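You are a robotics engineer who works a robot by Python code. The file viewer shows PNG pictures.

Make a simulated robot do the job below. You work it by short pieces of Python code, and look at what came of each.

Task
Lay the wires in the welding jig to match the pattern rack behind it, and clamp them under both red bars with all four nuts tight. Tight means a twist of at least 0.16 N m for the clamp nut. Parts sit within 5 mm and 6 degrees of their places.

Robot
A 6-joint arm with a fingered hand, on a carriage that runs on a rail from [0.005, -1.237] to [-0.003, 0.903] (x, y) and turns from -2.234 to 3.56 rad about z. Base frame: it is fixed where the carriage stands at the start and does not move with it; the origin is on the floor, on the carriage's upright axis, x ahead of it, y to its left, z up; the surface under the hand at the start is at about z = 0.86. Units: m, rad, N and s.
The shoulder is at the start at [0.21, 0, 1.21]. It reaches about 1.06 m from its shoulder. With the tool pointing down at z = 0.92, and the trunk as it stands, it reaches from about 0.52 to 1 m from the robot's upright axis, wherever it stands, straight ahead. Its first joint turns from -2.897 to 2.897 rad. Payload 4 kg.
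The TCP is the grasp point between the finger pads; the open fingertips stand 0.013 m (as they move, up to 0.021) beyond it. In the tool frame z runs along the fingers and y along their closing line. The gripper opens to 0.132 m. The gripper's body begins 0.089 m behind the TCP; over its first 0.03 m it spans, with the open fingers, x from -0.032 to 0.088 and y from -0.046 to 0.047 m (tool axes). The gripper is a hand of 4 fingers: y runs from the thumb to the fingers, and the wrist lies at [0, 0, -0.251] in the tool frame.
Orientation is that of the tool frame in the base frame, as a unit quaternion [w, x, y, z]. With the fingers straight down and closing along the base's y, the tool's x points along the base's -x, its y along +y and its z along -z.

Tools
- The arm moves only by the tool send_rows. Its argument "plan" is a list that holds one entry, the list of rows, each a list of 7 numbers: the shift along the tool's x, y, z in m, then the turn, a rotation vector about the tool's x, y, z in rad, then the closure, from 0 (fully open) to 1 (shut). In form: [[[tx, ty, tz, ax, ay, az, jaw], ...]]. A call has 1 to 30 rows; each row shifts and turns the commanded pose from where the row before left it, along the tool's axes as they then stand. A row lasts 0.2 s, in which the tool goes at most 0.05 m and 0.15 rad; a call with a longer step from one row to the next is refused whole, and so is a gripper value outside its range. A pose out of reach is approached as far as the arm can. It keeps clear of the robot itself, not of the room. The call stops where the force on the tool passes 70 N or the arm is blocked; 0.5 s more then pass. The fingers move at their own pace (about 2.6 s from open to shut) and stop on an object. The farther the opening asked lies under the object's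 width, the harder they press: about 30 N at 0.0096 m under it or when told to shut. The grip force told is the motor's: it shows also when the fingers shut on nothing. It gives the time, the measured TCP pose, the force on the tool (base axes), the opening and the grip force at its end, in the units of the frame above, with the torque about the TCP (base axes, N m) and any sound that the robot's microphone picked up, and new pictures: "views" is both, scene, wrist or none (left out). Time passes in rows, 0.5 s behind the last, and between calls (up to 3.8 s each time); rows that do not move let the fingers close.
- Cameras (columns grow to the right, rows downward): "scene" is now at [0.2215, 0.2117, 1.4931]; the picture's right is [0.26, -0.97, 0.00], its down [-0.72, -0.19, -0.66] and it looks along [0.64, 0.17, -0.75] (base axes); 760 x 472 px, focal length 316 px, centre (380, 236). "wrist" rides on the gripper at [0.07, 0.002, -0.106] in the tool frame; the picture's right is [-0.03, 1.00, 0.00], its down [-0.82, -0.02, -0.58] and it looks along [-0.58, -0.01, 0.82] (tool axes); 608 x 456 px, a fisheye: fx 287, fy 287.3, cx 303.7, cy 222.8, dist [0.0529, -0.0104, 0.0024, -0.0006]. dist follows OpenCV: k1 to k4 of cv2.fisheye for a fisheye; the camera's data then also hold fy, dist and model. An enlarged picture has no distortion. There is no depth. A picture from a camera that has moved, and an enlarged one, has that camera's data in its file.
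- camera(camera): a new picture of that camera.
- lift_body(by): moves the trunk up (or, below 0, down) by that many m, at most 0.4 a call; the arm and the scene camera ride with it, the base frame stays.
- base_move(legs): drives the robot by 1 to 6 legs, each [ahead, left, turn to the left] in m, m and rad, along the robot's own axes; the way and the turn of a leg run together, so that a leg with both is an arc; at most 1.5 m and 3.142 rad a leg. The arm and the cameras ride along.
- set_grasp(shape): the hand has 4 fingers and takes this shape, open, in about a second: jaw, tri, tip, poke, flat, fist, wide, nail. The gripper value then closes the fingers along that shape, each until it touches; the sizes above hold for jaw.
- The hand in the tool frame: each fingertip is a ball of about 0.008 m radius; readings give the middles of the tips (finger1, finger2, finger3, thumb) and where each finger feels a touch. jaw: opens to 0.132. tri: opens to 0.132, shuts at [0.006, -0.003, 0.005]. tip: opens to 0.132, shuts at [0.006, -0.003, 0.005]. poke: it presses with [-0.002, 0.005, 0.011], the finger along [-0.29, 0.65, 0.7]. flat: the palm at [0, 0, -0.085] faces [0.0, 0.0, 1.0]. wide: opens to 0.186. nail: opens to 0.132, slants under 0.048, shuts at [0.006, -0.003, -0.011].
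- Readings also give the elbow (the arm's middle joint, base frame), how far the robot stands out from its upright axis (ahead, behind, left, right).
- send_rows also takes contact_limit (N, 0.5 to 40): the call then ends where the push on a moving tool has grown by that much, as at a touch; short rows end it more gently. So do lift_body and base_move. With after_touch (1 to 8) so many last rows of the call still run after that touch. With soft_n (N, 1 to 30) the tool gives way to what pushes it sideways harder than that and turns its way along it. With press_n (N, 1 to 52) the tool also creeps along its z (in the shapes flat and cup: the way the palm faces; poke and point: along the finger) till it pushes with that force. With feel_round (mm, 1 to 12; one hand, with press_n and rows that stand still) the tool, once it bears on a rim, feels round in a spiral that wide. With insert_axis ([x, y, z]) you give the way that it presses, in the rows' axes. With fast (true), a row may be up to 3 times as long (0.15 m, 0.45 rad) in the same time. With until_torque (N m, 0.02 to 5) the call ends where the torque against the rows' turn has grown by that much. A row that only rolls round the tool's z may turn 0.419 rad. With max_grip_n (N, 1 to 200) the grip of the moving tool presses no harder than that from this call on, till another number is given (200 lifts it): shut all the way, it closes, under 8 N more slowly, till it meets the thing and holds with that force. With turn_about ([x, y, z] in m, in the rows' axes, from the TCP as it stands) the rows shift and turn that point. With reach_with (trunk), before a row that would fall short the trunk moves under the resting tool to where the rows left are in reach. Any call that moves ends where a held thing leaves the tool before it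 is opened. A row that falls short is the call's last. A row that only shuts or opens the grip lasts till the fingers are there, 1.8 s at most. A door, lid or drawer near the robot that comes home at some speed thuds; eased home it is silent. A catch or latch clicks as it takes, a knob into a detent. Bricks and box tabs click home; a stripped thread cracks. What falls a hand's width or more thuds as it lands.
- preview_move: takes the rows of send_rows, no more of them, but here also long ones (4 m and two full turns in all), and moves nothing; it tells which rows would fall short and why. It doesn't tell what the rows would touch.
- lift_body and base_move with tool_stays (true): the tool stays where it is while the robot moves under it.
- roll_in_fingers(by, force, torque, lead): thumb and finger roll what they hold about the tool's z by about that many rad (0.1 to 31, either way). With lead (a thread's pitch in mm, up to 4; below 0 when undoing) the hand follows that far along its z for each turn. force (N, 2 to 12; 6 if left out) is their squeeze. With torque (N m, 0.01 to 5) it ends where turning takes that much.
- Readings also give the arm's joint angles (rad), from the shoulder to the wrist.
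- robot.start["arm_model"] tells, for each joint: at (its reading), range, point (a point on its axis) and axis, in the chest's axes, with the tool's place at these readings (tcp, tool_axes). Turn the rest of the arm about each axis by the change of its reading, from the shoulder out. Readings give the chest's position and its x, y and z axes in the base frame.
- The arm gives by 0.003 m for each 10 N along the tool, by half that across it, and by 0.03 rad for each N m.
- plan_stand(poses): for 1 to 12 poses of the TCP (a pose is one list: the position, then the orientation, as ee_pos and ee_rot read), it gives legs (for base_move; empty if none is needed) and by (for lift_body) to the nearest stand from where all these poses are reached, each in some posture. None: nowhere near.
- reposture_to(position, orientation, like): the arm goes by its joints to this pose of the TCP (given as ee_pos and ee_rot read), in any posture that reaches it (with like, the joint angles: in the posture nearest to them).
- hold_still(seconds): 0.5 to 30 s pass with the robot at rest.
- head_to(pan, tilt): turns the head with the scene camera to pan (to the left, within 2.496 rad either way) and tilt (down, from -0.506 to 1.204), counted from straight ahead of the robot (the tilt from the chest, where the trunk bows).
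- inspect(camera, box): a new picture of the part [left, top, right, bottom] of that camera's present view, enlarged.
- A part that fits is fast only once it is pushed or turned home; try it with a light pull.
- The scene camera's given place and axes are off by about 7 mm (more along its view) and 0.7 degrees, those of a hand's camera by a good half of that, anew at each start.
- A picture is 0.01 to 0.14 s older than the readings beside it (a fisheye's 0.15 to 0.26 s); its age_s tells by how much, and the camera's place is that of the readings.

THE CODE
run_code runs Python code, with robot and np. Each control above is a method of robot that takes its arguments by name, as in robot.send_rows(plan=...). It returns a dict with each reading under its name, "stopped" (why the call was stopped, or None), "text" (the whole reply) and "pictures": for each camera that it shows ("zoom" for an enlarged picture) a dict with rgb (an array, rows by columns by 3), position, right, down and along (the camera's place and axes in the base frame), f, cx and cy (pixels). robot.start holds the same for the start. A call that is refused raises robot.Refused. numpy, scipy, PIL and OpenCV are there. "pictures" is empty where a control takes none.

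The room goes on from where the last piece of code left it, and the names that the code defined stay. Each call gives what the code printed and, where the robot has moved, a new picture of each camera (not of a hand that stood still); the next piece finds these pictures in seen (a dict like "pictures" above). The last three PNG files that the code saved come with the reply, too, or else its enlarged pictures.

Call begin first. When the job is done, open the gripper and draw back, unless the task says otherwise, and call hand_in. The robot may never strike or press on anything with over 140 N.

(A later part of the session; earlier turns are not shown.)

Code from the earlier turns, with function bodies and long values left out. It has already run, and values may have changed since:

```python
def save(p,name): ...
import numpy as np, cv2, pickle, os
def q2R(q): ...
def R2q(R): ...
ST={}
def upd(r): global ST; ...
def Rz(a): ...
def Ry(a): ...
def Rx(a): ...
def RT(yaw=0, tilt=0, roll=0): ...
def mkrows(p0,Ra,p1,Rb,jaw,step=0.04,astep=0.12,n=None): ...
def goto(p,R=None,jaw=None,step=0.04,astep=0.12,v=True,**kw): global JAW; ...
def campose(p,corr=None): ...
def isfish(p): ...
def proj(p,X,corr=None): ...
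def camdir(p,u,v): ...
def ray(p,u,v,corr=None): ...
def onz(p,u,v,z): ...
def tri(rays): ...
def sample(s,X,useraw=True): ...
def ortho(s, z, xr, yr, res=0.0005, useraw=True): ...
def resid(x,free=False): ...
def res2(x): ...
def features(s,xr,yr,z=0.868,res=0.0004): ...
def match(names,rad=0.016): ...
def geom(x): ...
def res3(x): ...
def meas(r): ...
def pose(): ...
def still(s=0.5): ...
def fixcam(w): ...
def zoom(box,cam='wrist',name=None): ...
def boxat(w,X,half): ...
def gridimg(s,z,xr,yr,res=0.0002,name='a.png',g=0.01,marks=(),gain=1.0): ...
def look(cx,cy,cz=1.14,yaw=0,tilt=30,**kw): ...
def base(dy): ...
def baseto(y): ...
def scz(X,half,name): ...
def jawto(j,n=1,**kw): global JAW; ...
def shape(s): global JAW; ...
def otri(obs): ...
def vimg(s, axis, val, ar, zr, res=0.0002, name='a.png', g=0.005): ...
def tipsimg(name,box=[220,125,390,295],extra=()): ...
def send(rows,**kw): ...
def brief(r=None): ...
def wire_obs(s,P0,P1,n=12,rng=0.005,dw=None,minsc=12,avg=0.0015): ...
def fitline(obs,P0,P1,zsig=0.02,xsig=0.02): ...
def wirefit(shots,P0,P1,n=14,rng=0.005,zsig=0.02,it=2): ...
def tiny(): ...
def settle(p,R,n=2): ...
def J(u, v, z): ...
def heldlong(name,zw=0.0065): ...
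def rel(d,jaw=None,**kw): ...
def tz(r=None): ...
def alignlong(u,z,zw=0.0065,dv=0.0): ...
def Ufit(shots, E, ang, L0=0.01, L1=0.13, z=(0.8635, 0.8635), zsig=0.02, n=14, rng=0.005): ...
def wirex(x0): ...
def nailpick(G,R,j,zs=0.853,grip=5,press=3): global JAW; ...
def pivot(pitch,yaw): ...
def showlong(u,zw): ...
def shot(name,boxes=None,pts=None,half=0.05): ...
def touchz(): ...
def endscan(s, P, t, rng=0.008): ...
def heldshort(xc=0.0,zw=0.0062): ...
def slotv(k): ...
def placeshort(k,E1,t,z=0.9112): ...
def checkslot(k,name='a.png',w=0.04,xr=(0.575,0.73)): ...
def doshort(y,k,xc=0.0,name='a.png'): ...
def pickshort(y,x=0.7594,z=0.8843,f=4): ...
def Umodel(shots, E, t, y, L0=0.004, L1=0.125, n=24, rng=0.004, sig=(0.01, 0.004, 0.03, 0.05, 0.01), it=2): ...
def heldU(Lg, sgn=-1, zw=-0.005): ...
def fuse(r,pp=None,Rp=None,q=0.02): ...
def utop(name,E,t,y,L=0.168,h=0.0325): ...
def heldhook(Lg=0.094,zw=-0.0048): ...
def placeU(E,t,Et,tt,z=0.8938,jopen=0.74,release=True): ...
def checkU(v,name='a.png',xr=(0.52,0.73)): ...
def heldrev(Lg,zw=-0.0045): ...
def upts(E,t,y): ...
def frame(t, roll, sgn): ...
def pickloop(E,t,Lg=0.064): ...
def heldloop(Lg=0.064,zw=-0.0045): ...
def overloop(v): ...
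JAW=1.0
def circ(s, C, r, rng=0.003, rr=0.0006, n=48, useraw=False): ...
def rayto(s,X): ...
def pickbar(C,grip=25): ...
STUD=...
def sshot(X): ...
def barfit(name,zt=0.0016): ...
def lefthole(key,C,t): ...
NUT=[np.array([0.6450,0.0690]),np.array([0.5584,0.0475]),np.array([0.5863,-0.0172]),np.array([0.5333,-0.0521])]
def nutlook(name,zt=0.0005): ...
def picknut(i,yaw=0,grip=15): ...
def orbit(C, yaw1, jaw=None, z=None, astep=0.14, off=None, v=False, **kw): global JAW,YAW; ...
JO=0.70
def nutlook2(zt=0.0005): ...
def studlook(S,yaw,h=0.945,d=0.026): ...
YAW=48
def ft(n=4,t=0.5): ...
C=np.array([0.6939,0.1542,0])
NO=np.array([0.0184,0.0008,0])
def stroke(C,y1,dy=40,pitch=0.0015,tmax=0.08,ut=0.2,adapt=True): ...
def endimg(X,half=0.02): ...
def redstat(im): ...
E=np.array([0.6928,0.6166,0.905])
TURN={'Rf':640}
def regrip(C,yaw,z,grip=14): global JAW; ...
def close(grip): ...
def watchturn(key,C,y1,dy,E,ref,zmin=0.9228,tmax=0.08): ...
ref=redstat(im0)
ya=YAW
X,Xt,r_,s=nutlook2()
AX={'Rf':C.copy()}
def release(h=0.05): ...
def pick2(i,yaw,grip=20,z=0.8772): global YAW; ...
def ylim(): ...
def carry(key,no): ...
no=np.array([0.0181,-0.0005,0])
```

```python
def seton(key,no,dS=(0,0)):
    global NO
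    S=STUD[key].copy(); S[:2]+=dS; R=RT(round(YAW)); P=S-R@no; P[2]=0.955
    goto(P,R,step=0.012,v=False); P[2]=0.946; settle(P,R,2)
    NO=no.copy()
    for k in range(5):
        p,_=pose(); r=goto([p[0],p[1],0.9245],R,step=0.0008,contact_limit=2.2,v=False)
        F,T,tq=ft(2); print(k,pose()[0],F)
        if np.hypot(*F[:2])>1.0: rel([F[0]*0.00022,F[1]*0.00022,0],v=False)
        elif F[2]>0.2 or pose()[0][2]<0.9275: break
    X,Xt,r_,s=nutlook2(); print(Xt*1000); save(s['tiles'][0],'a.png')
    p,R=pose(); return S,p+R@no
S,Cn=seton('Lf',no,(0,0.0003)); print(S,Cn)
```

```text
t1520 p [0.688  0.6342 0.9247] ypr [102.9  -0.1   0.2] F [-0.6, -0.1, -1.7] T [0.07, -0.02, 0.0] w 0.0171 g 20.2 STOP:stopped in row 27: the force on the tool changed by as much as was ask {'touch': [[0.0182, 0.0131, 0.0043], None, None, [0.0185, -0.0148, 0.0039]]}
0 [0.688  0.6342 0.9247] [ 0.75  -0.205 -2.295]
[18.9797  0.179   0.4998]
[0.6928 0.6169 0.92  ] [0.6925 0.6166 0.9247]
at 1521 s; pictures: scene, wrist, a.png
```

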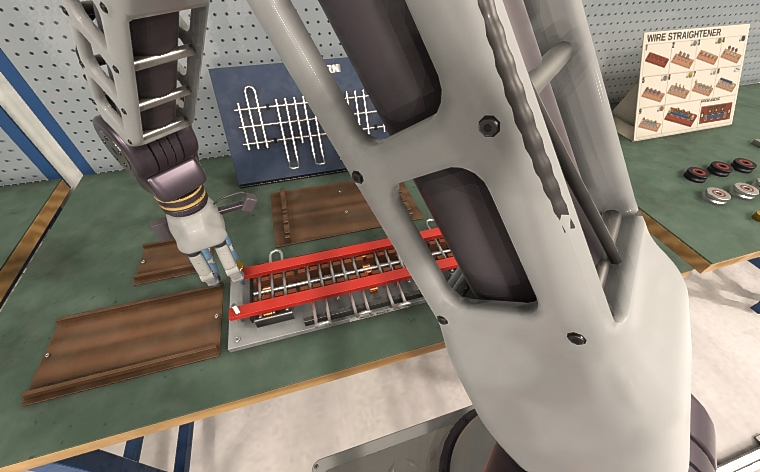

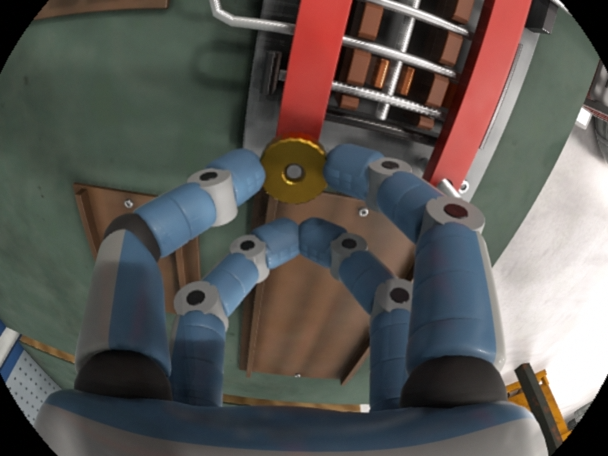

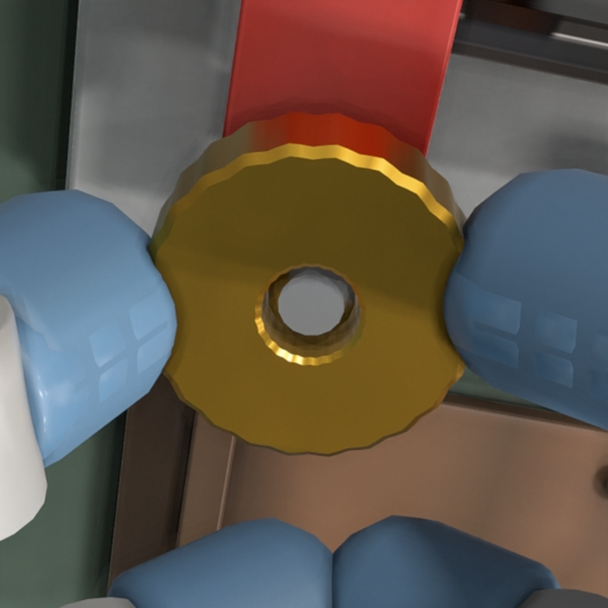

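```python
def rundown(key,C,first=True,zmin=0.9215,coarse=1250):
    hi,lo=ylim(); hi=round(hi); lo=round(lo)
    z=pose()[0][2]-(0.0006 if first else 0)
    for st in range(7):
        while YAW>lo+8:
            dy=(53 if TURN[key]<150 else 105) if TURN[key]<coarse-105 else 20
            yw=max(lo,YAW-dy); z=max(zmin,z-0.00125*(YAW-yw)/360); ya=YAW
            r=orbit(C,yw,off=NO.copy(),z=z,astep=0.11,until_torque=0.16); TURN[key]+=ya-YAW
            F,T,tq=ft(2)
            if tq>0.065: F,T,tq=ft(6)
            print(round(TURN[key]),round(YAW),pose()[0],F,round(tq,3),ST.get('sound') or '')
            C[:2]+=F[:2]*0.00007
            if tq>0.075 or np.linalg.norm(F)>13: return
            if r['stopped']: print('stopped w/o torque')
        NO[:]=[0.0184,0.0006,0]
        z=max(zmin,z-0.0005); r=regrip(C,hi,z); print('regrip',ST['grasp_force'],tz())
TURN['Lf']=0; C=np.array([0.6927,0.6167,0.0]); rundown('Lf',C); AX['Lf']=C.copy(); print(AX)
X,Xt,r_,s=nutlook2(); save(s['tiles'][0],'a.png')
```

```text
53 50 [0.7038 0.6312 0.9247] [-0.03  -2.135  0.07 ] 0.022 
106 -3 [0.7108 0.6162 0.9237] [-2.405  2.21  -0.16 ] 0.014 
159 -56 [0.7031 0.602  0.9236] [-1.215  3.36  -0.49 ] 0.018 
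264 -161 [0.6755 0.6105 0.9232] [ 3.42 -0.6  -0.56] 0.002 
316 -213 [0.6774 0.6267 0.9234] [ 0.805  0.16  -1.595] 0.03 
regrip 14.1 [[19.1, 14.1, 5.7], None, None, [17.1, -15.0, 4.5]]
421 -2 [0.7112 0.6156 0.9229] [-0.91   3.06  -0.085] 0.045 
526 -107 [0.6868 0.5997 0.9218] [-0.805  -0.3433  2.3983] 0.028 
631 -212 [0.6773 0.6275 0.9215] [-0.615 -0.335  2.945] 0.006 
regrip 11.7 [[16.8, 15.1, 5.1], None, None, [18.1, -15.1, 5.4]]
736 -2 [0.7108 0.6159 0.9216] [-1.055  3.045  0.02 ] 0.025 
842 -107 [0.6867 0.6    0.9214] [1.7  1.62 0.06] 0.01 
947 -212 [0.6774 0.6277 0.9212] [-0.285 -1.54  -0.11 ] 0.026 
regrip 14.0 [[19.3, 15.3, 5.7], None, None, [18.3, -14.3, 5.4]]
1052 -2 [0.7112 0.616  0.9216] [-1.355 -0.95   0.16 ] 0.031 
1157 -107 [0.6865 0.5998 0.9217] [ 3.07 -1.31  0.15] 0.031 
1177 -127 [0.6813 0.603  0.9215] [1.055 1.87  0.025] 0.024 
1197 -147 [0.6769 0.6079 0.9214] [1.6  1.76 0.17] 0.008 
1217 -167 [0.6748 0.6136 0.9214] [ 0.    2.09 -0.07] 0.022 
1237 -187 [0.6746 0.6204 0.9213] [-1.18  1.3  -0.11] 0.025 
1257 -207 [0.6767 0.6264 0.9214] [-2.69  0.5   0.01] 0.031 
regrip 13.8 [[18.6, 15.6, 5.3], None, None, [17.2, -14.8, 4.8]]
1277 83 [0.6954 0.636  0.9214] [0.39 0.36 0.1 ] 0.054 
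1297 63 [0.7014 0.6338 0.9213] [0.145 0.25  0.055] 0.02 
1317 43 [0.7064 0.6299 0.9216] [-2.235  1.115 -0.025] 0.043 
1337 23 [0.7096 0.6245 0.9215] [-0.87  -0.255  0.13 ] 0.021 
1357 3 [0.7109 0.6181 0.9214] [0.265 1.935 0.16 ] 0.001 
1377 -17 [0.7102 0.6119 0.9215] [ 0.19  -1.025  0.175] 0.048 
1397 -37 [0.7069 0.6064 0.9214] [ 0.59  -0.375  0.305] 0.036 
1417 -57 [0.702  0.6019 0.9214] [ 1.235  0.865 -0.21 ] 0.013 
1437 -77 [0.6962 0.6    0.9216] [ 2.155  2.49  -0.05 ] 0.063 
1457 -97 [0.69   0.5996 0.9215] [ 0.4333 -0.4267  0.0383] 0.157 
{'Rf': array([0.6942, 0.1534, 0.    ]), 'Lf': array([0.6928, 0.618 , 0.    ])}
at 1671 s; pictures: scene, wrist, a.png
```

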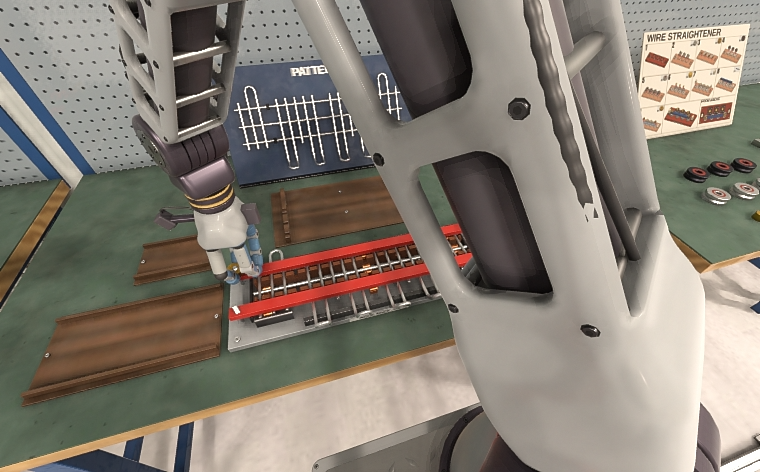

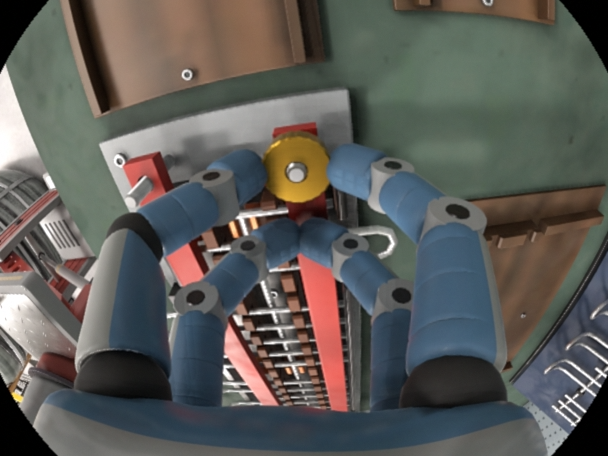

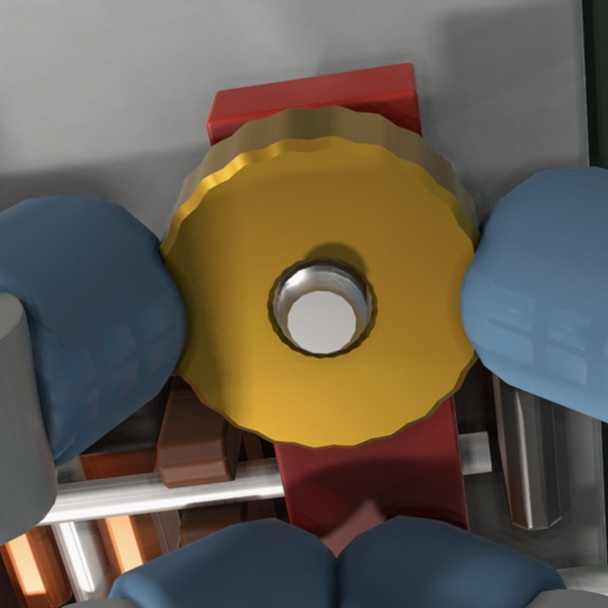

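```python
def knurl(s,X):
    # phase (deg, mod 15) of the 24-tooth rim in base axes
    res=0.00005;h=0.018
    im,m=ortho(s,X[2],(X[0]-h,X[0]+h),(X[1]-h,X[1]+h),res); return im
def tighten(key,C,target=0.26,grip=26):
    jawto(1.0,4,max_grip_n=grip); F,T,tq=ft(8); print('start',round(tq,3),F,ST['grasp_force'],tz())
    for k in range(10):
        if tq>target-0.012: break
        dy=float(np.clip((target-tq)/0.0062,3,10)); ya=YAW
        r=orbit(C,YAW-dy,off=NO.copy(),astep=0.04,until_torque=0.2); TURN[key]+=ya-YAW
        F,T,tq=ft(10); print(round(TURN[key]),round(YAW),F,round(tq,3),ST.get('sound') or '',r.get('sound') or '',tz())
        C[:2]+=F[:2]*0.00007
    return tq
TQ={}
TQ['Lf']=tighten('Lf',C)
X,Xt,r_,s=nutlook2(); save(s['tiles'][0],'a.png')
jawto(JO,4,max_grip_n=200); print(ST['gripper_width'],tz(),ft(6))
X,Xt,r_,s=nutlook2(); save(s['tiles'][0],'b.png')
```

```text
start 0.199 [-0.11   -0.6562  0.0013] 25.9 [[18.1, 16.0, 5.5], None, None, [18.8, -13.3, 4.2]]
1467 -107 [ 0.343 -0.349 -0.063] 0.285   [[17.3, 16.3, 5.0], None, None, [18.5, -13.8, 4.3]]
0.0403 None (array([-0.0433,  0.1483,  0.01  ]), array([ 0.0017, -0.0033, -0.0167]), np.float64(-0.018292585763101925))
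at 1690 s; pictures: scene, wrist, a.png, b.png
```

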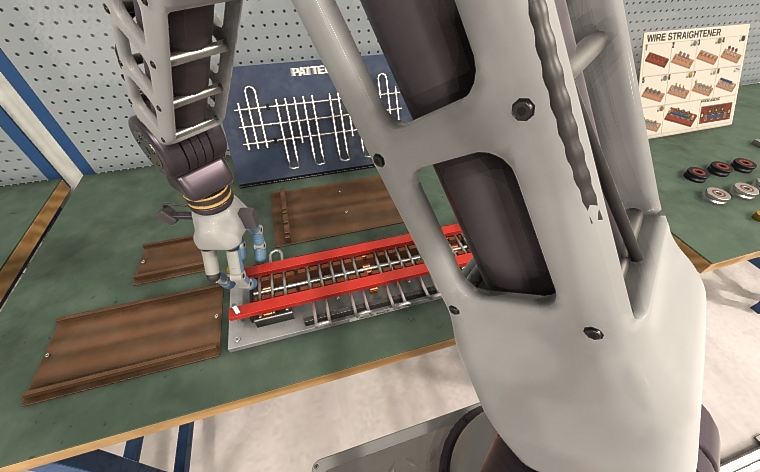

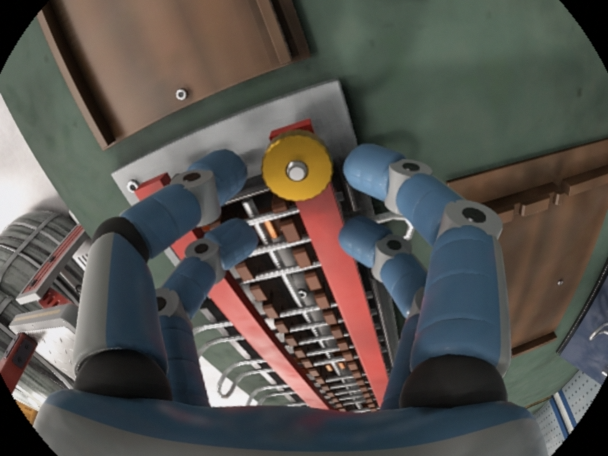

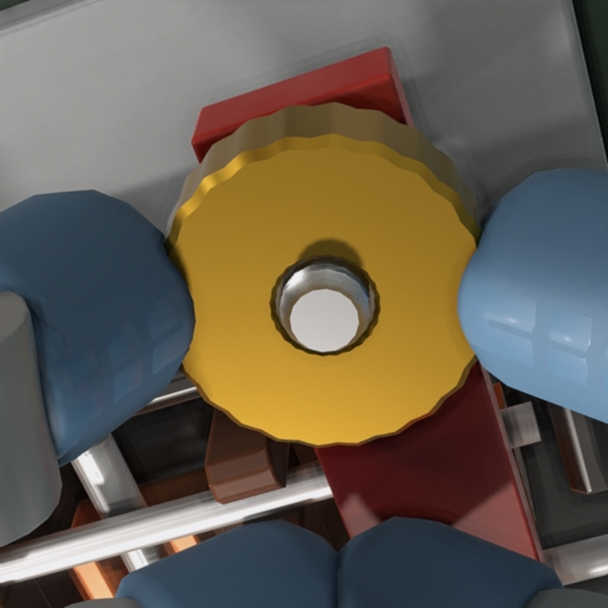

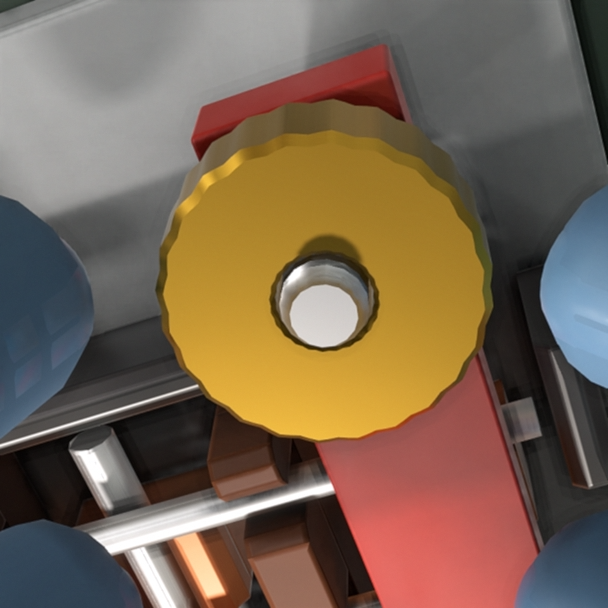

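```python
def gotonut(key,yaw,z=0.9215):
    C=AX[key].copy(); NO[:]=[0.0184,0.0006,0]
    p,R=pose(); 
    if p[2]<0.96: release(0.975-p[2])
    p,R=pose()
    if (p[1]-0.385)*(C[1]-0.385)<0: goto(np.array([0.68,0.385,0.975]),R,step=0.04,v=False)
    goto(np.array([C[0],C[1],0.975])-R@NO,R,step=0.035,v=False)
    orbit(C,yaw,off=NO.copy(),astep=0.145); R=RT(yaw); P=np.array([C[0],C[1],0.945])-R@NO
    goto(P,R,step=0.015,v=False); settle(P,R,2)
    N=np.array([C[0],C[1],0.9193]); s=shot('np',pts=[N],half=0.025); X,r_,I=circ(s,N,0.0143,rng=0.002,rr=0.0004); print('nut seen',X,r_,C)
    P[2]=z; r=goto(P,R,step=0.002,contact_limit=2.5); return C,r
C,r=gotonut('Rf',-60)
if not r['stopped']:
    close(26); TQ['Rf']=tighten('Rf',C,0.27)
    X,Xt,r_,s=nutlook2(); save(s['tiles'][0],'a.png')
```

```text
released 0.0403 None
nut seen [0.6949 0.1542 0.9193] 0.014599999999999997 [0.6942 0.1534 0.    ]
t1704 p [0.7029 0.1373 0.9214] ypr [-60.   0.   0.] F [-0.5, -0.2, 0.0] T [0.06, 0.01, 0.03] w 0.0403 g 0.0  
start 0.109 [-1.1925 -1.35   -0.0663] 25.7 [[18.4, 16.5, 3.4], None, None, [20.0, -13.1, 4.6]]
1458 -70 [-0.045  3.339 -0.04 ] 0.25   [[18.4, 16.3, 4.0], None, None, [19.8, -12.5, 3.8]]
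1461 -73 [-1.049  1.324  0.086] 0.265   [[17.8, 16.6, 4.3], None, None, [18.9, -12.9, 5.2]]
at 1725 s; pictures: scene, wrist, a.png
```

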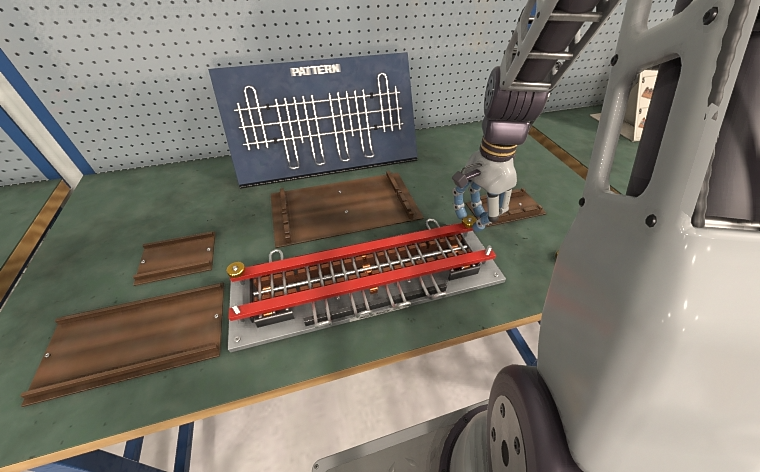

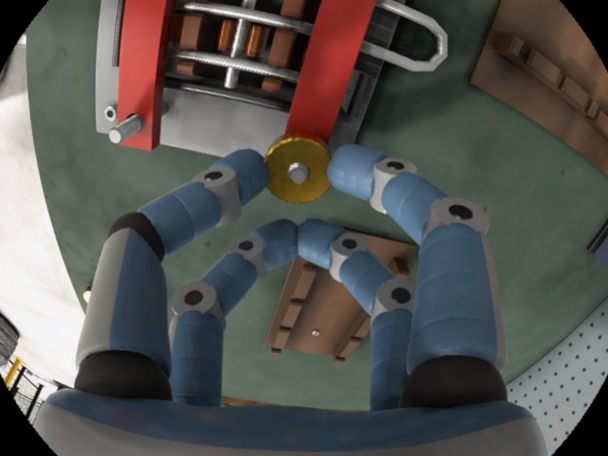

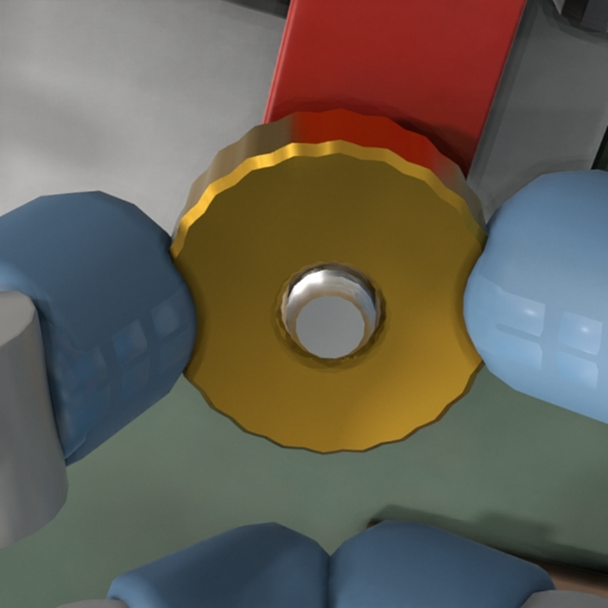

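```python
release(0.055)
ok=pick2(2,0)
if ok:
    ftp=np.array(ST['fingertips']); Xt=nutlook2()[1]; no=0.5*((ftp[0]+ftp[3])/2+Xt-[0.0007,0.0007,0]); no[2]=0; print(no)
    carry('Ln',no)
```

```text
released 0.0392 None
nut seen [ 0.5859 -0.0172  0.8765] 0.004300000000000001 [ 0.5863 -0.0172]
t1740 p [ 0.6048 -0.0182  0.8772] ypr [-0.  -0.1  0. ] F [-1.0, 0.6, 0.7] T [0.01, 0.04, -0.03] w 0.0392 g 0.0  
before [19.7204  0.9593  0.4986]
t1743 p [ 0.6048 -0.0182  0.8772] ypr [-0.  -0.1  0. ] F [0.1, -0.5, -0.5] T [0.03, 0.0, -0.03] w 0.0171 g 20.1  {'mean force': [0.0, -0.04, -0.09], 'touch': [[0.0183, 0.0148, 0.0041], None, None, [0.0194, -0.0143, 0.0039]]}
[[0.0174, 0.0198, 0.0036], [-0.0182, 0.0045, 0.0046], [-0.0191, -0.0038, 0.0046], [0.0195, -0.0195, 0.0037]]
on bench [19.4804  0.8794  0.4989]
[-0.1, 0.03, -0.7] 0.0171 [[18.1, 14.3, 4.5], None, None, [18.9, -14.1, 4.5]]
in hand [19.5606  0.799   0.4975] 0.004300000000000001
[0.0187 0.0001 0.    ]
in hand [19.2984  0.8138  0.5009] [[0.0174, 0.0198, 0.0036], [-0.0182, 0.0045, 0.0046], [-0.0191, -0.0038, 0.0046], [0.0195, -0.0195, 0.0037]] [-0.822, 0.396, 0.0, 2.03, -0.009, 0.717, -2.571] 106.03565391399889
at 1761 s; pictures: scene, wrist, b.png, a.png
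```

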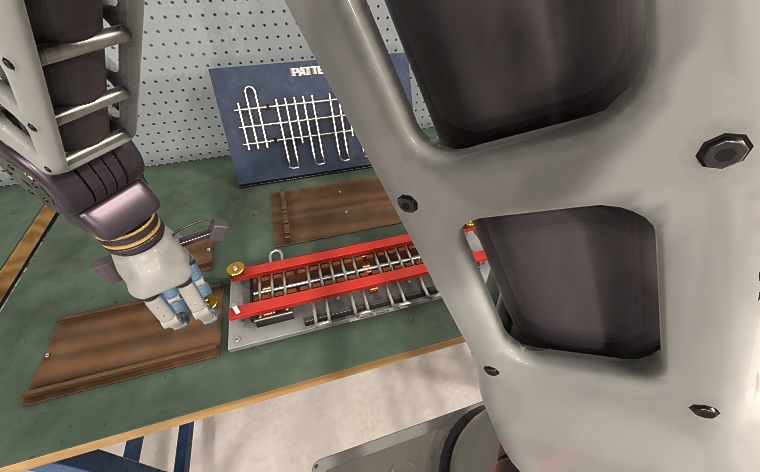

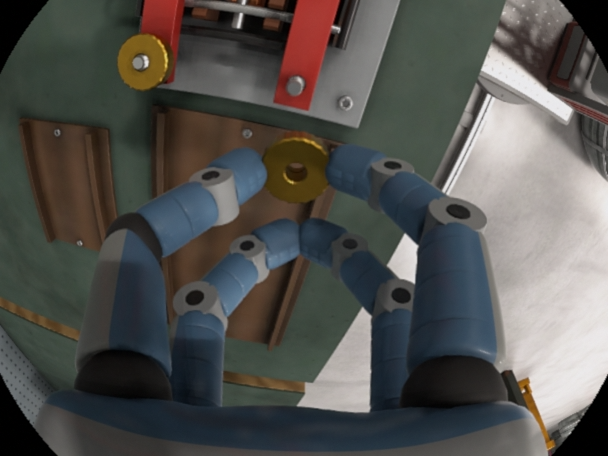

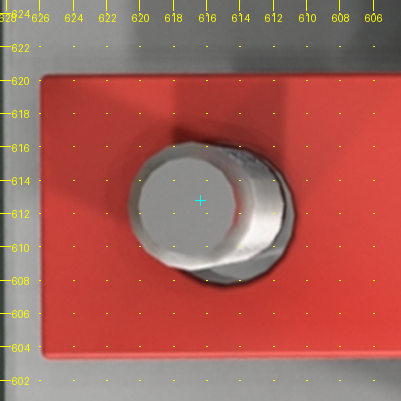

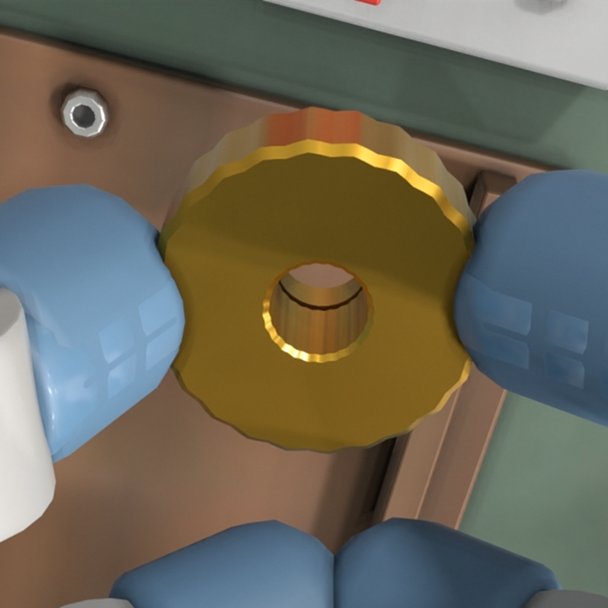

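```python
JO=0.715
def regrip(C,yaw,z,grip=14):
    global JAW
    jawto(JO,3,max_grip_n=200)
    if ST['gripper_width']<0.034: jawto(JO,4)
    assert ST['gripper_width']>0.034, ST['gripper_width']
    p,R=pose(); P=np.array([C[0],C[1],z+0.005])-R@NO; goto(P,R,v=False)
    r=orbit(C,yaw,off=NO.copy(),z=z+0.005,astep=0.145)
    R=RT(yaw); P=np.array([C[0],C[1],z])-R@NO; goto(P,R,step=0.003,v=False)
    if tz(): print('touch before closing',tz())
    return close(grip)
S,Cn=seton('Ln',no,(0.0002,0.001)); print(S,Cn)
```

```text
t1770 p [0.6091 0.635  0.9251] ypr [105.8  -0.3   0.1] F [-0.5, -1.6, -0.5] T [-0.02, -0.04, 0.01] w 0.0171 g 19.8 STOP:stopped in row 27: the force on the tool changed by as much as was ask {'touch': [[0.0183, 0.015, 0.0041], None, None, [0.0184, -0.0151, 0.0042]]}
0 [0.6091 0.635  0.9251] [ 0.17  -2.01  -0.555]
t1772 p [0.6089 0.6351 0.9259] ypr [106.2   0.3  -0. ] F [-0.2, -1.6, -0.7] T [0.02, 0.0, 0.0] w 0.0171 g 20.3 STOP:stopped in row 1: the force on the tool changed by as much as was aske {'touch': [[0.0179, 0.0148, 0.0043], None, None, [0.0193, -0.0145, 0.0039]]}
1 [0.6089 0.6351 0.9259] [-0.53  -0.765 -1.1  ]
[19.4258  0.9406  0.5066]
[0.613  0.6174 0.92  ] [0.614  0.6171 0.926 ]
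at 1774 s; pictures: scene, wrist, a.png
```

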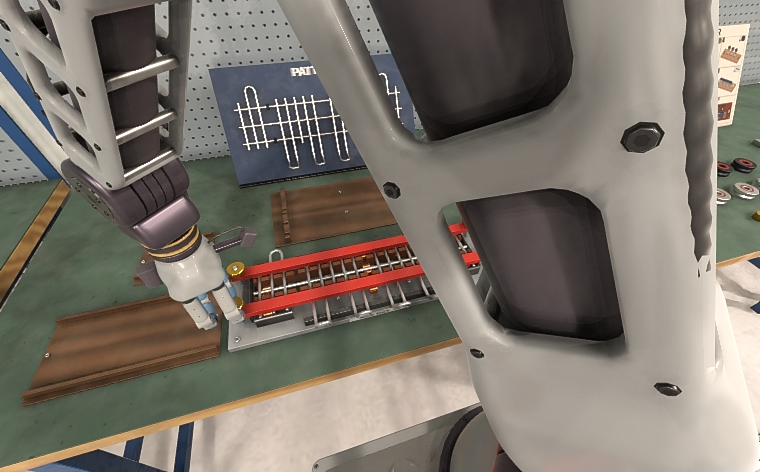

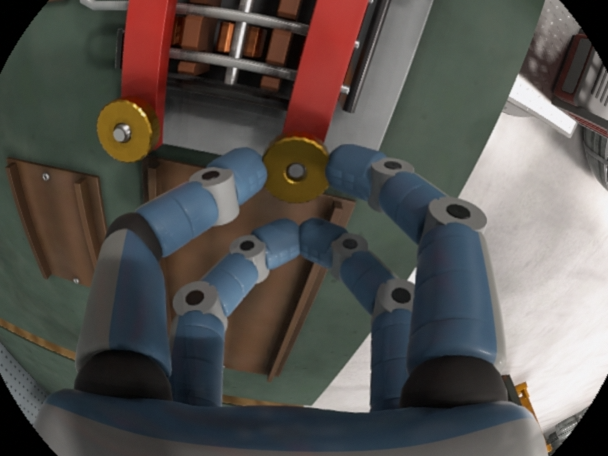

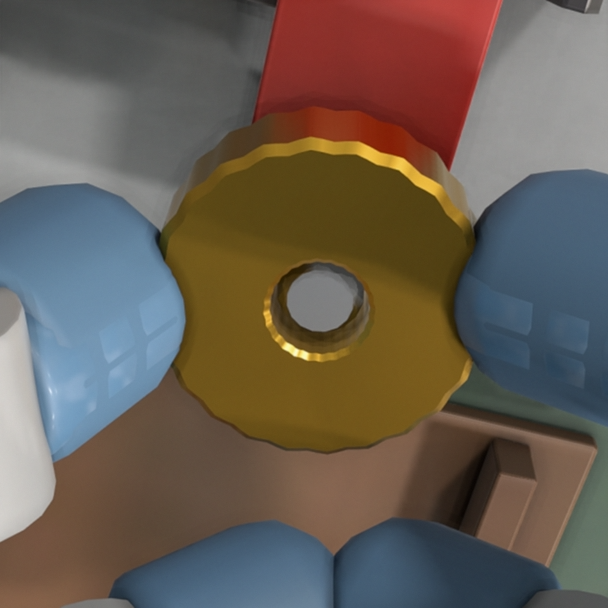

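```python
TURN['Ln']=0; C=np.array([0.6132,0.6170,0.0]); rundown('Ln',C,coarse=1420); AX['Ln']=C.copy(); print(AX)
X,Xt,r_,s=nutlook2(); save(s['tiles'][0],'a.png')
```

```text
53 53 [0.6241 0.6318 0.9254] [ 1.165 -1.93  -0.055] 0.026 
106 0 [0.6317 0.6167 0.9247] [-0.68   0.275  2.67 ] 0.02 
159 -53 [0.6242 0.602  0.9246] [-1.225  1.03   0.39 ] 0.018 
264 -158 [0.596  0.6099 0.9245] [-0.94   0.77  -0.385] 0.005 
312 -206 [0.5962 0.6253 0.9242] [0.635 0.725 0.01 ] 0.043 
regrip 13.6 [[18.5, 16.0, 4.8], None, None, [18.1, -13.7, 4.8]]
417 5 [0.6313 0.6179 0.9232] [-1.165  1.44   0.08 ] 0.018 
522 -100 [0.6092 0.5989 0.9231] [-1.675  0.22  -0.12 ] 0.029 
627 -205 [0.5964 0.6257 0.9225] [-0.065 -3.555  0.07 ] 0.034 
regrip 6.0 [[19.2, 15.6, 4.8], None, None, [19.4, -14.5, 5.6]]
732 5 [0.6314 0.6181 0.9221] [-0.385  1.55   0.065] 0.034 
837 -100 [0.6089 0.5989 0.9222] [-0.545  0.48   0.055] 0.013 
942 -205 [0.5963 0.6255 0.922 ] [-1.285  0.615  0.005] 0.051 
regrip 13.7 [[17.3, 15.1, 5.4], None, None, [19.0, -15.5, 5.4]]
1047 5 [0.6312 0.6181 0.9218] [-1.425  1.61   0.145] 0.056 
1152 -100 [0.6087 0.599  0.9216] [2.93  1.725 0.075] 0.041 
1258 -205 [0.5963 0.6257 0.9214] [ 0.96  1.39 -0.14] 0.019 
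regrip 14.1 [[18.8, 15.9, 5.6], None, None, [18.2, -13.4, 5.4]]
1363 5 [0.6313 0.6185 0.9215] [ 2.11  -2.565  0.015] 0.041 
1383 -15 [0.6307 0.6118 0.9216] [ 0.67  -2.6    0.045] 0.023 
1403 -35 [0.6279 0.6057 0.9216] [-2.1   -0.235  0.05 ] 0.038 
1423 -55 [0.6228 0.6016 0.9214] [-2.845 -2.31  -0.285] 0.038 
1443 -75 [0.617  0.599  0.9215] [-1.95 -3.25  0.58] 0.036 
1463 -95 [0.6105 0.5985 0.9215] [-1.7083  0.28    0.03  ] 0.153 
{'Rf': array([0.6942, 0.1534, 0.    ]), 'Lf': array([0.6928, 0.618 , 0.    ]), 'Ln': array([0.6125, 0.6167, 0.    ])}
at 1913 s; pictures: scene, wrist, a.png
```

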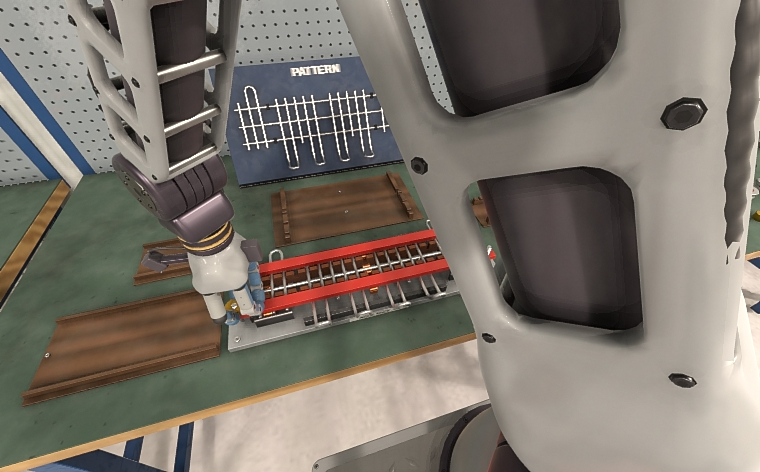

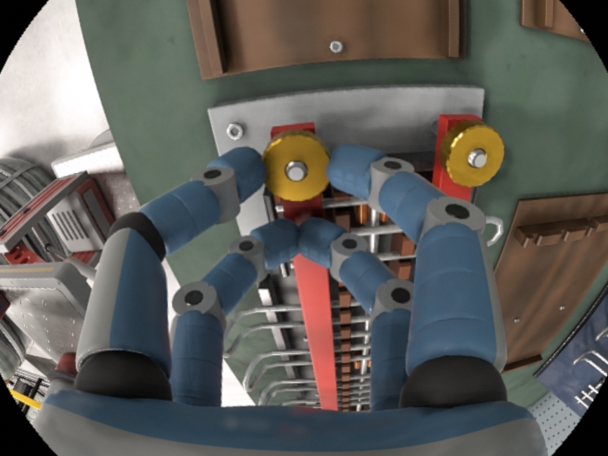

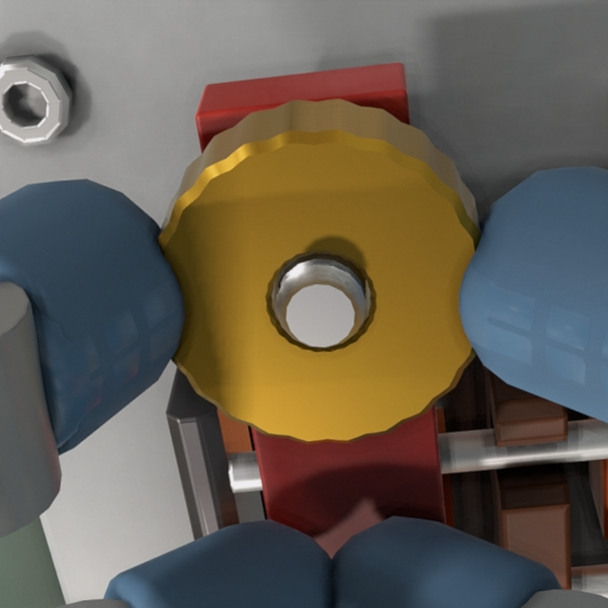

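```python
release(0.06)
p,R=pose(); goto([0.68,0.42,0.98],R,step=0.04,v=False); goto([0.66,0.15,0.98],R,step=0.04,v=False)
ok=pick2(3,-15)
if ok:
    ftp=np.array(ST['fingertips']); Xt=nutlook2()[1]; no=0.5*((ftp[0]+ftp[3])/2+Xt-[0.0007,0.0007,0]); no[2]=0; print(no)
    carry('Rn',no)
```

```text
released 0.0376 None
nut seen [ 0.5321 -0.0522  0.8765] 0.004300000000000001 [ 0.5333 -0.0521]
t1932 p [ 0.5499 -0.0581  0.8771] ypr [-15.1   0.    0. ] F [-0.7, -0.1, 0.0] T [-0.01, -0.03, 0.0] w 0.0376 g 0.0  
before [18.6869  1.1945  0.5009]
t1935 p [ 0.5499 -0.0581  0.8771] ypr [-15.1   0.    0. ] F [0.8, -0.4, 0.2] T [-0.01, -0.03, 0.02] w 0.015 g 19.3  {'mean force': [0.13, -0.24, 0.15], 'touch': [[0.0192, 0.0168, 0.0043], None, None, [0.0175, -0.013, 0.0056]]}
[[0.018, 0.0207, 0.0036], [-0.0186, 0.0046, 0.0056], [-0.0186, -0.0047, 0.0046], [0.019, -0.0175, 0.005]]
on bench [18.2857  1.551   0.501 ]
[0.01, -0.04, -0.66] 0.015 [[19.5, 16.0, 3.9], None, None, [17.5, -13.2, 5.0]]
in hand [18.3624  1.5302  0.5016] 0.004300000000000001
[0.0181 0.0012 0.    ]
in hand [18.277   1.5265  0.4993] [[0.018, 0.0207, 0.0036], [-0.0186, 0.0046, 0.0056], [-0.0186, -0.0047, 0.0046], [0.019, -0.0175, 0.005]] [0.342, 0.246, 0.0, 2.281, -0.01, 0.611, -2.583] 40.02005665729549
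at 1948 s; pictures: scene, wrist, b.png, a.png
```

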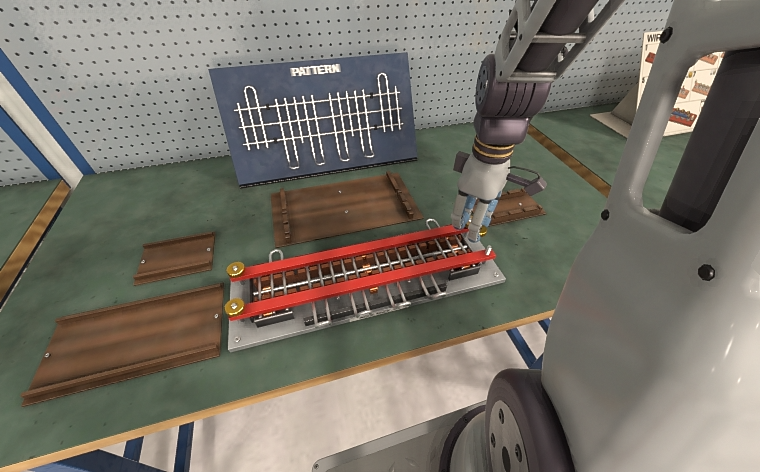

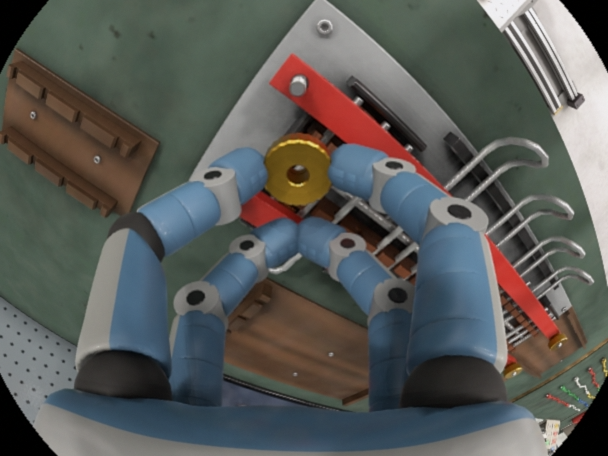

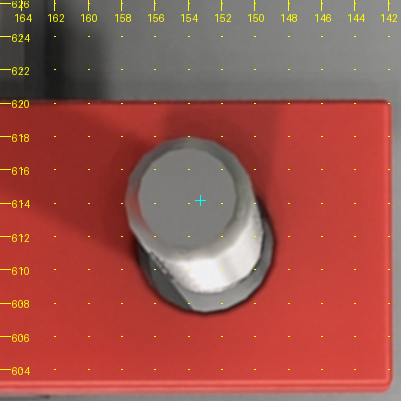

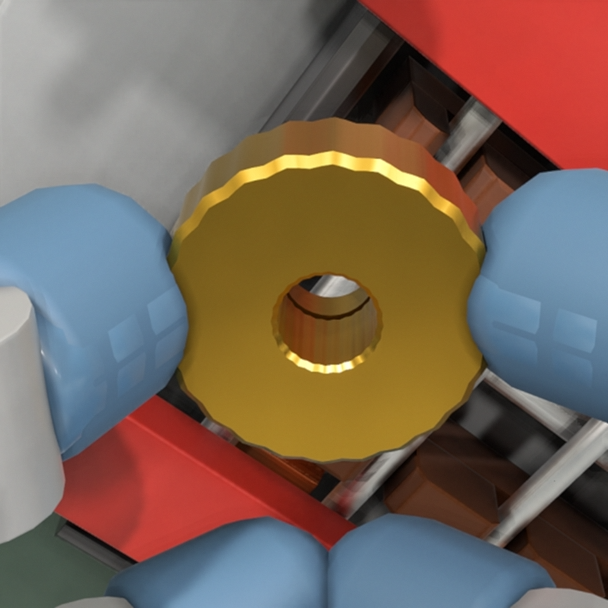

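```python
S,Cn=seton('Rn',no,(0.0001,0.0002)); print(S,Cn)
```

```text
t1957 p [0.6282 0.1635 0.9242] ypr [40.  -0.2 -0. ] F [-0.6, -1.4, -0.8] T [-0.04, -0.03, 0.03] w 0.015 g 20.3 STOP:stopped in row 27: the force on the tool changed by as much as was ask {'touch': [[0.0184, 0.016, 0.0043], None, None, [0.0178, -0.0139, 0.0051]]}
0 [0.6282 0.1635 0.9242] [ 0.35  -1.155 -0.93 ]
1 [0.6283 0.1633 0.9245] [ 0.01 -2.18 -1.63]
2 [0.6289 0.1638 0.9246] [ 0.16  -0.265 -0.605]
[18.3797  1.4039  0.5005]
[0.6143 0.1535 0.92  ] [0.6143 0.1531 0.9246]
at 1963 s; pictures: scene, wrist, a.png
```

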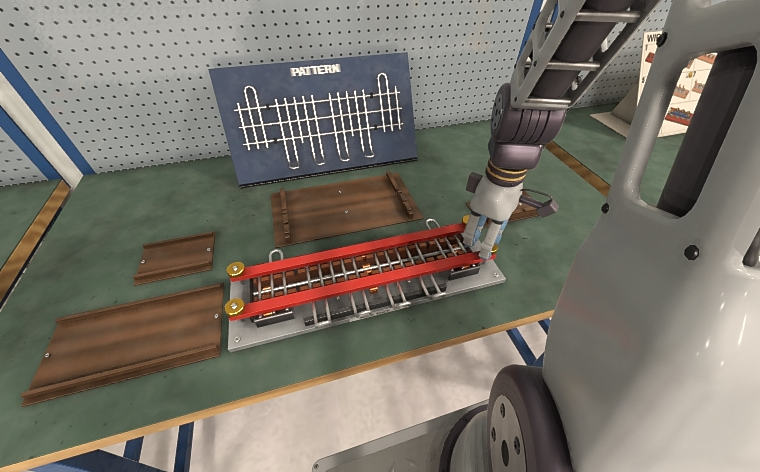

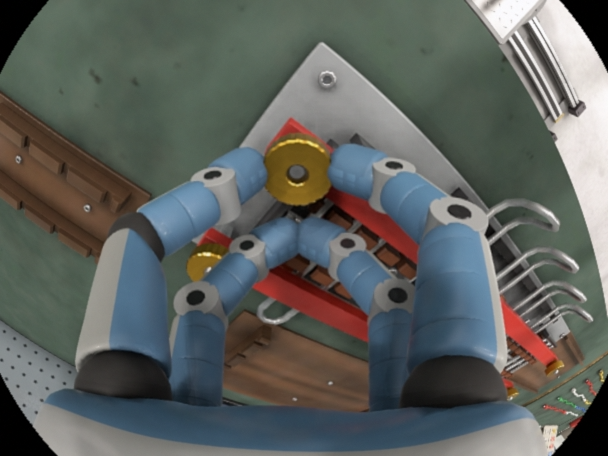

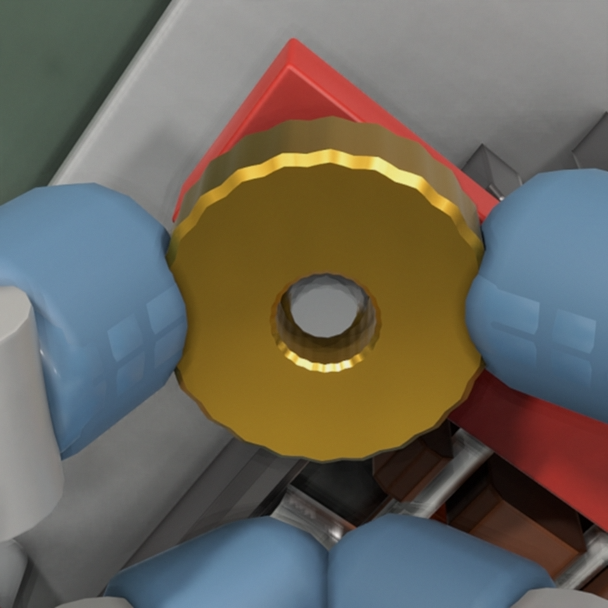

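```python
r=rel([0,0,-0.0018],step=0.0004,contact_limit=2.5); print(ft(2))
X,Xt,r_,s=nutlook2(); save(s['tiles'][0],'b.png')
TURN['Rn']=0; C=np.array([0.6142,0.1531,0.0]); rundown('Rn',C,coarse=1420); AX['Rn']=C.copy(); print(AX)
X,Xt,r_,s=nutlook2(); save(s['tiles'][0],'a.png')
```

```text
t1964 p [0.6295 0.1636 0.9244] ypr [40.   0.2  0. ] F [-0.7, 0.0, 0.7] T [-0.02, 0.03, -0.02] w 0.015 g 19.8 STOP:stopped in row 4: the force on the tool changed by as much as was aske {'touch': [[0.0196, 0.0161, 0.0043], None, None, [0.0178, -0.0129, 0.0052]]}
(array([-1.035,  0.06 ,  0.49 ]), array([-0.02 ,  0.03 ,  0.015]), np.float64(0.02693663770076392))
53 -13 [0.6315 0.1479 0.9236] [ 0.425 -0.555  2.6  ] 0.023 
106 -66 [0.6205 0.1362 0.9235] [0.235 1.565 2.425] -0.011 
159 -119 [0.6046 0.1383 0.9235] [-0.02   0.73   0.775] 0.038 
264 -224 [0.6022 0.1665 0.9234] [ 2.19  -0.305  0.18 ] 0.004 
313 -273 [0.6167 0.171  0.9229] [ 0.935 -0.405  0.29 ] 0.017 
regrip 13.9 [[17.9, 16.8, 3.5], None, None, [18.4, -14.0, 5.0]]
418 -62 [0.6221 0.1367 0.9217] [-1.685  1.71  -0.185] 0.036 
523 -167 [0.5962 0.1501 0.9215] [ 1.03   1.655 -0.28 ] 0.039 
628 -272 [0.6161 0.1718 0.9213] [ 0.595 -1.035  0.25 ] 0.038 
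regrip 13.5 [[19.5, 15.6, 4.6], None, None, [17.0, -13.4, 4.2]]
733 -62 [0.6224 0.1367 0.9214] [0.54  0.865 0.04 ] 0.026 
838 -167 [0.5965 0.1497 0.9214] [-0.4  -0.27  0.11] 0.043 
944 -272 [0.616  0.1719 0.9212] [ 0.08  -2.58  -0.085] 0.045 
regrip 12.4 [[17.2, 16.1, 5.6], None, None, [18.1, -14.2, 5.2]]
1048 -62 [0.6227 0.1367 0.922 ] [-0.9   -0.775  0.19 ] 0.014 
1154 -167 [0.5963 0.1499 0.9219] [-0.305 -1.575 -0.165] 0.052 
1259 -272 [0.6156 0.1716 0.9216] [ 0.165  0.84  -0.065] 0.028 
regrip 13.8 [[17.2, 16.1, 4.0], None, None, [19.0, -15.4, 4.7]]
1364 -62 [0.6224 0.1365 0.9214] [-0.235  0.86   0.065] 0.008 
1384 -82 [0.616  0.1347 0.9213] [0.28 1.32 0.11] -0.002 
1404 -102 [0.6099 0.1353 0.9214] [-1.55   0.015  0.215] 0.017 
1424 -122 [0.6041 0.1378 0.9216] [ 0.     0.685 -1.005] 0.028 
1444 -142 [0.5995 0.1425 0.9217] [-0.78 -1.25 -0.37] 0.015 
1464 -162 [0.5967 0.1481 0.9216] [ 0.55    0.3883 -0.1817] 0.069 
1484 -182 [0.596  0.1545 0.9216] [-0.42  -0.11   0.075] 0.033 
1504 -202 [0.5974 0.1607 0.9218] [ 0.9867 -1.7933  0.08  ] 0.193 
{'Rf': array([0.6942, 0.1534, 0.    ]), 'Lf': array([0.6928, 0.618 , 0.    ]), 'Ln': array([0.6125, 0.6167, 0.    ]), 'Rn': array([0.6143, 0.1531, 0.    ])}
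at 2110 s; pictures: scene, wrist, b.png, a.png
```

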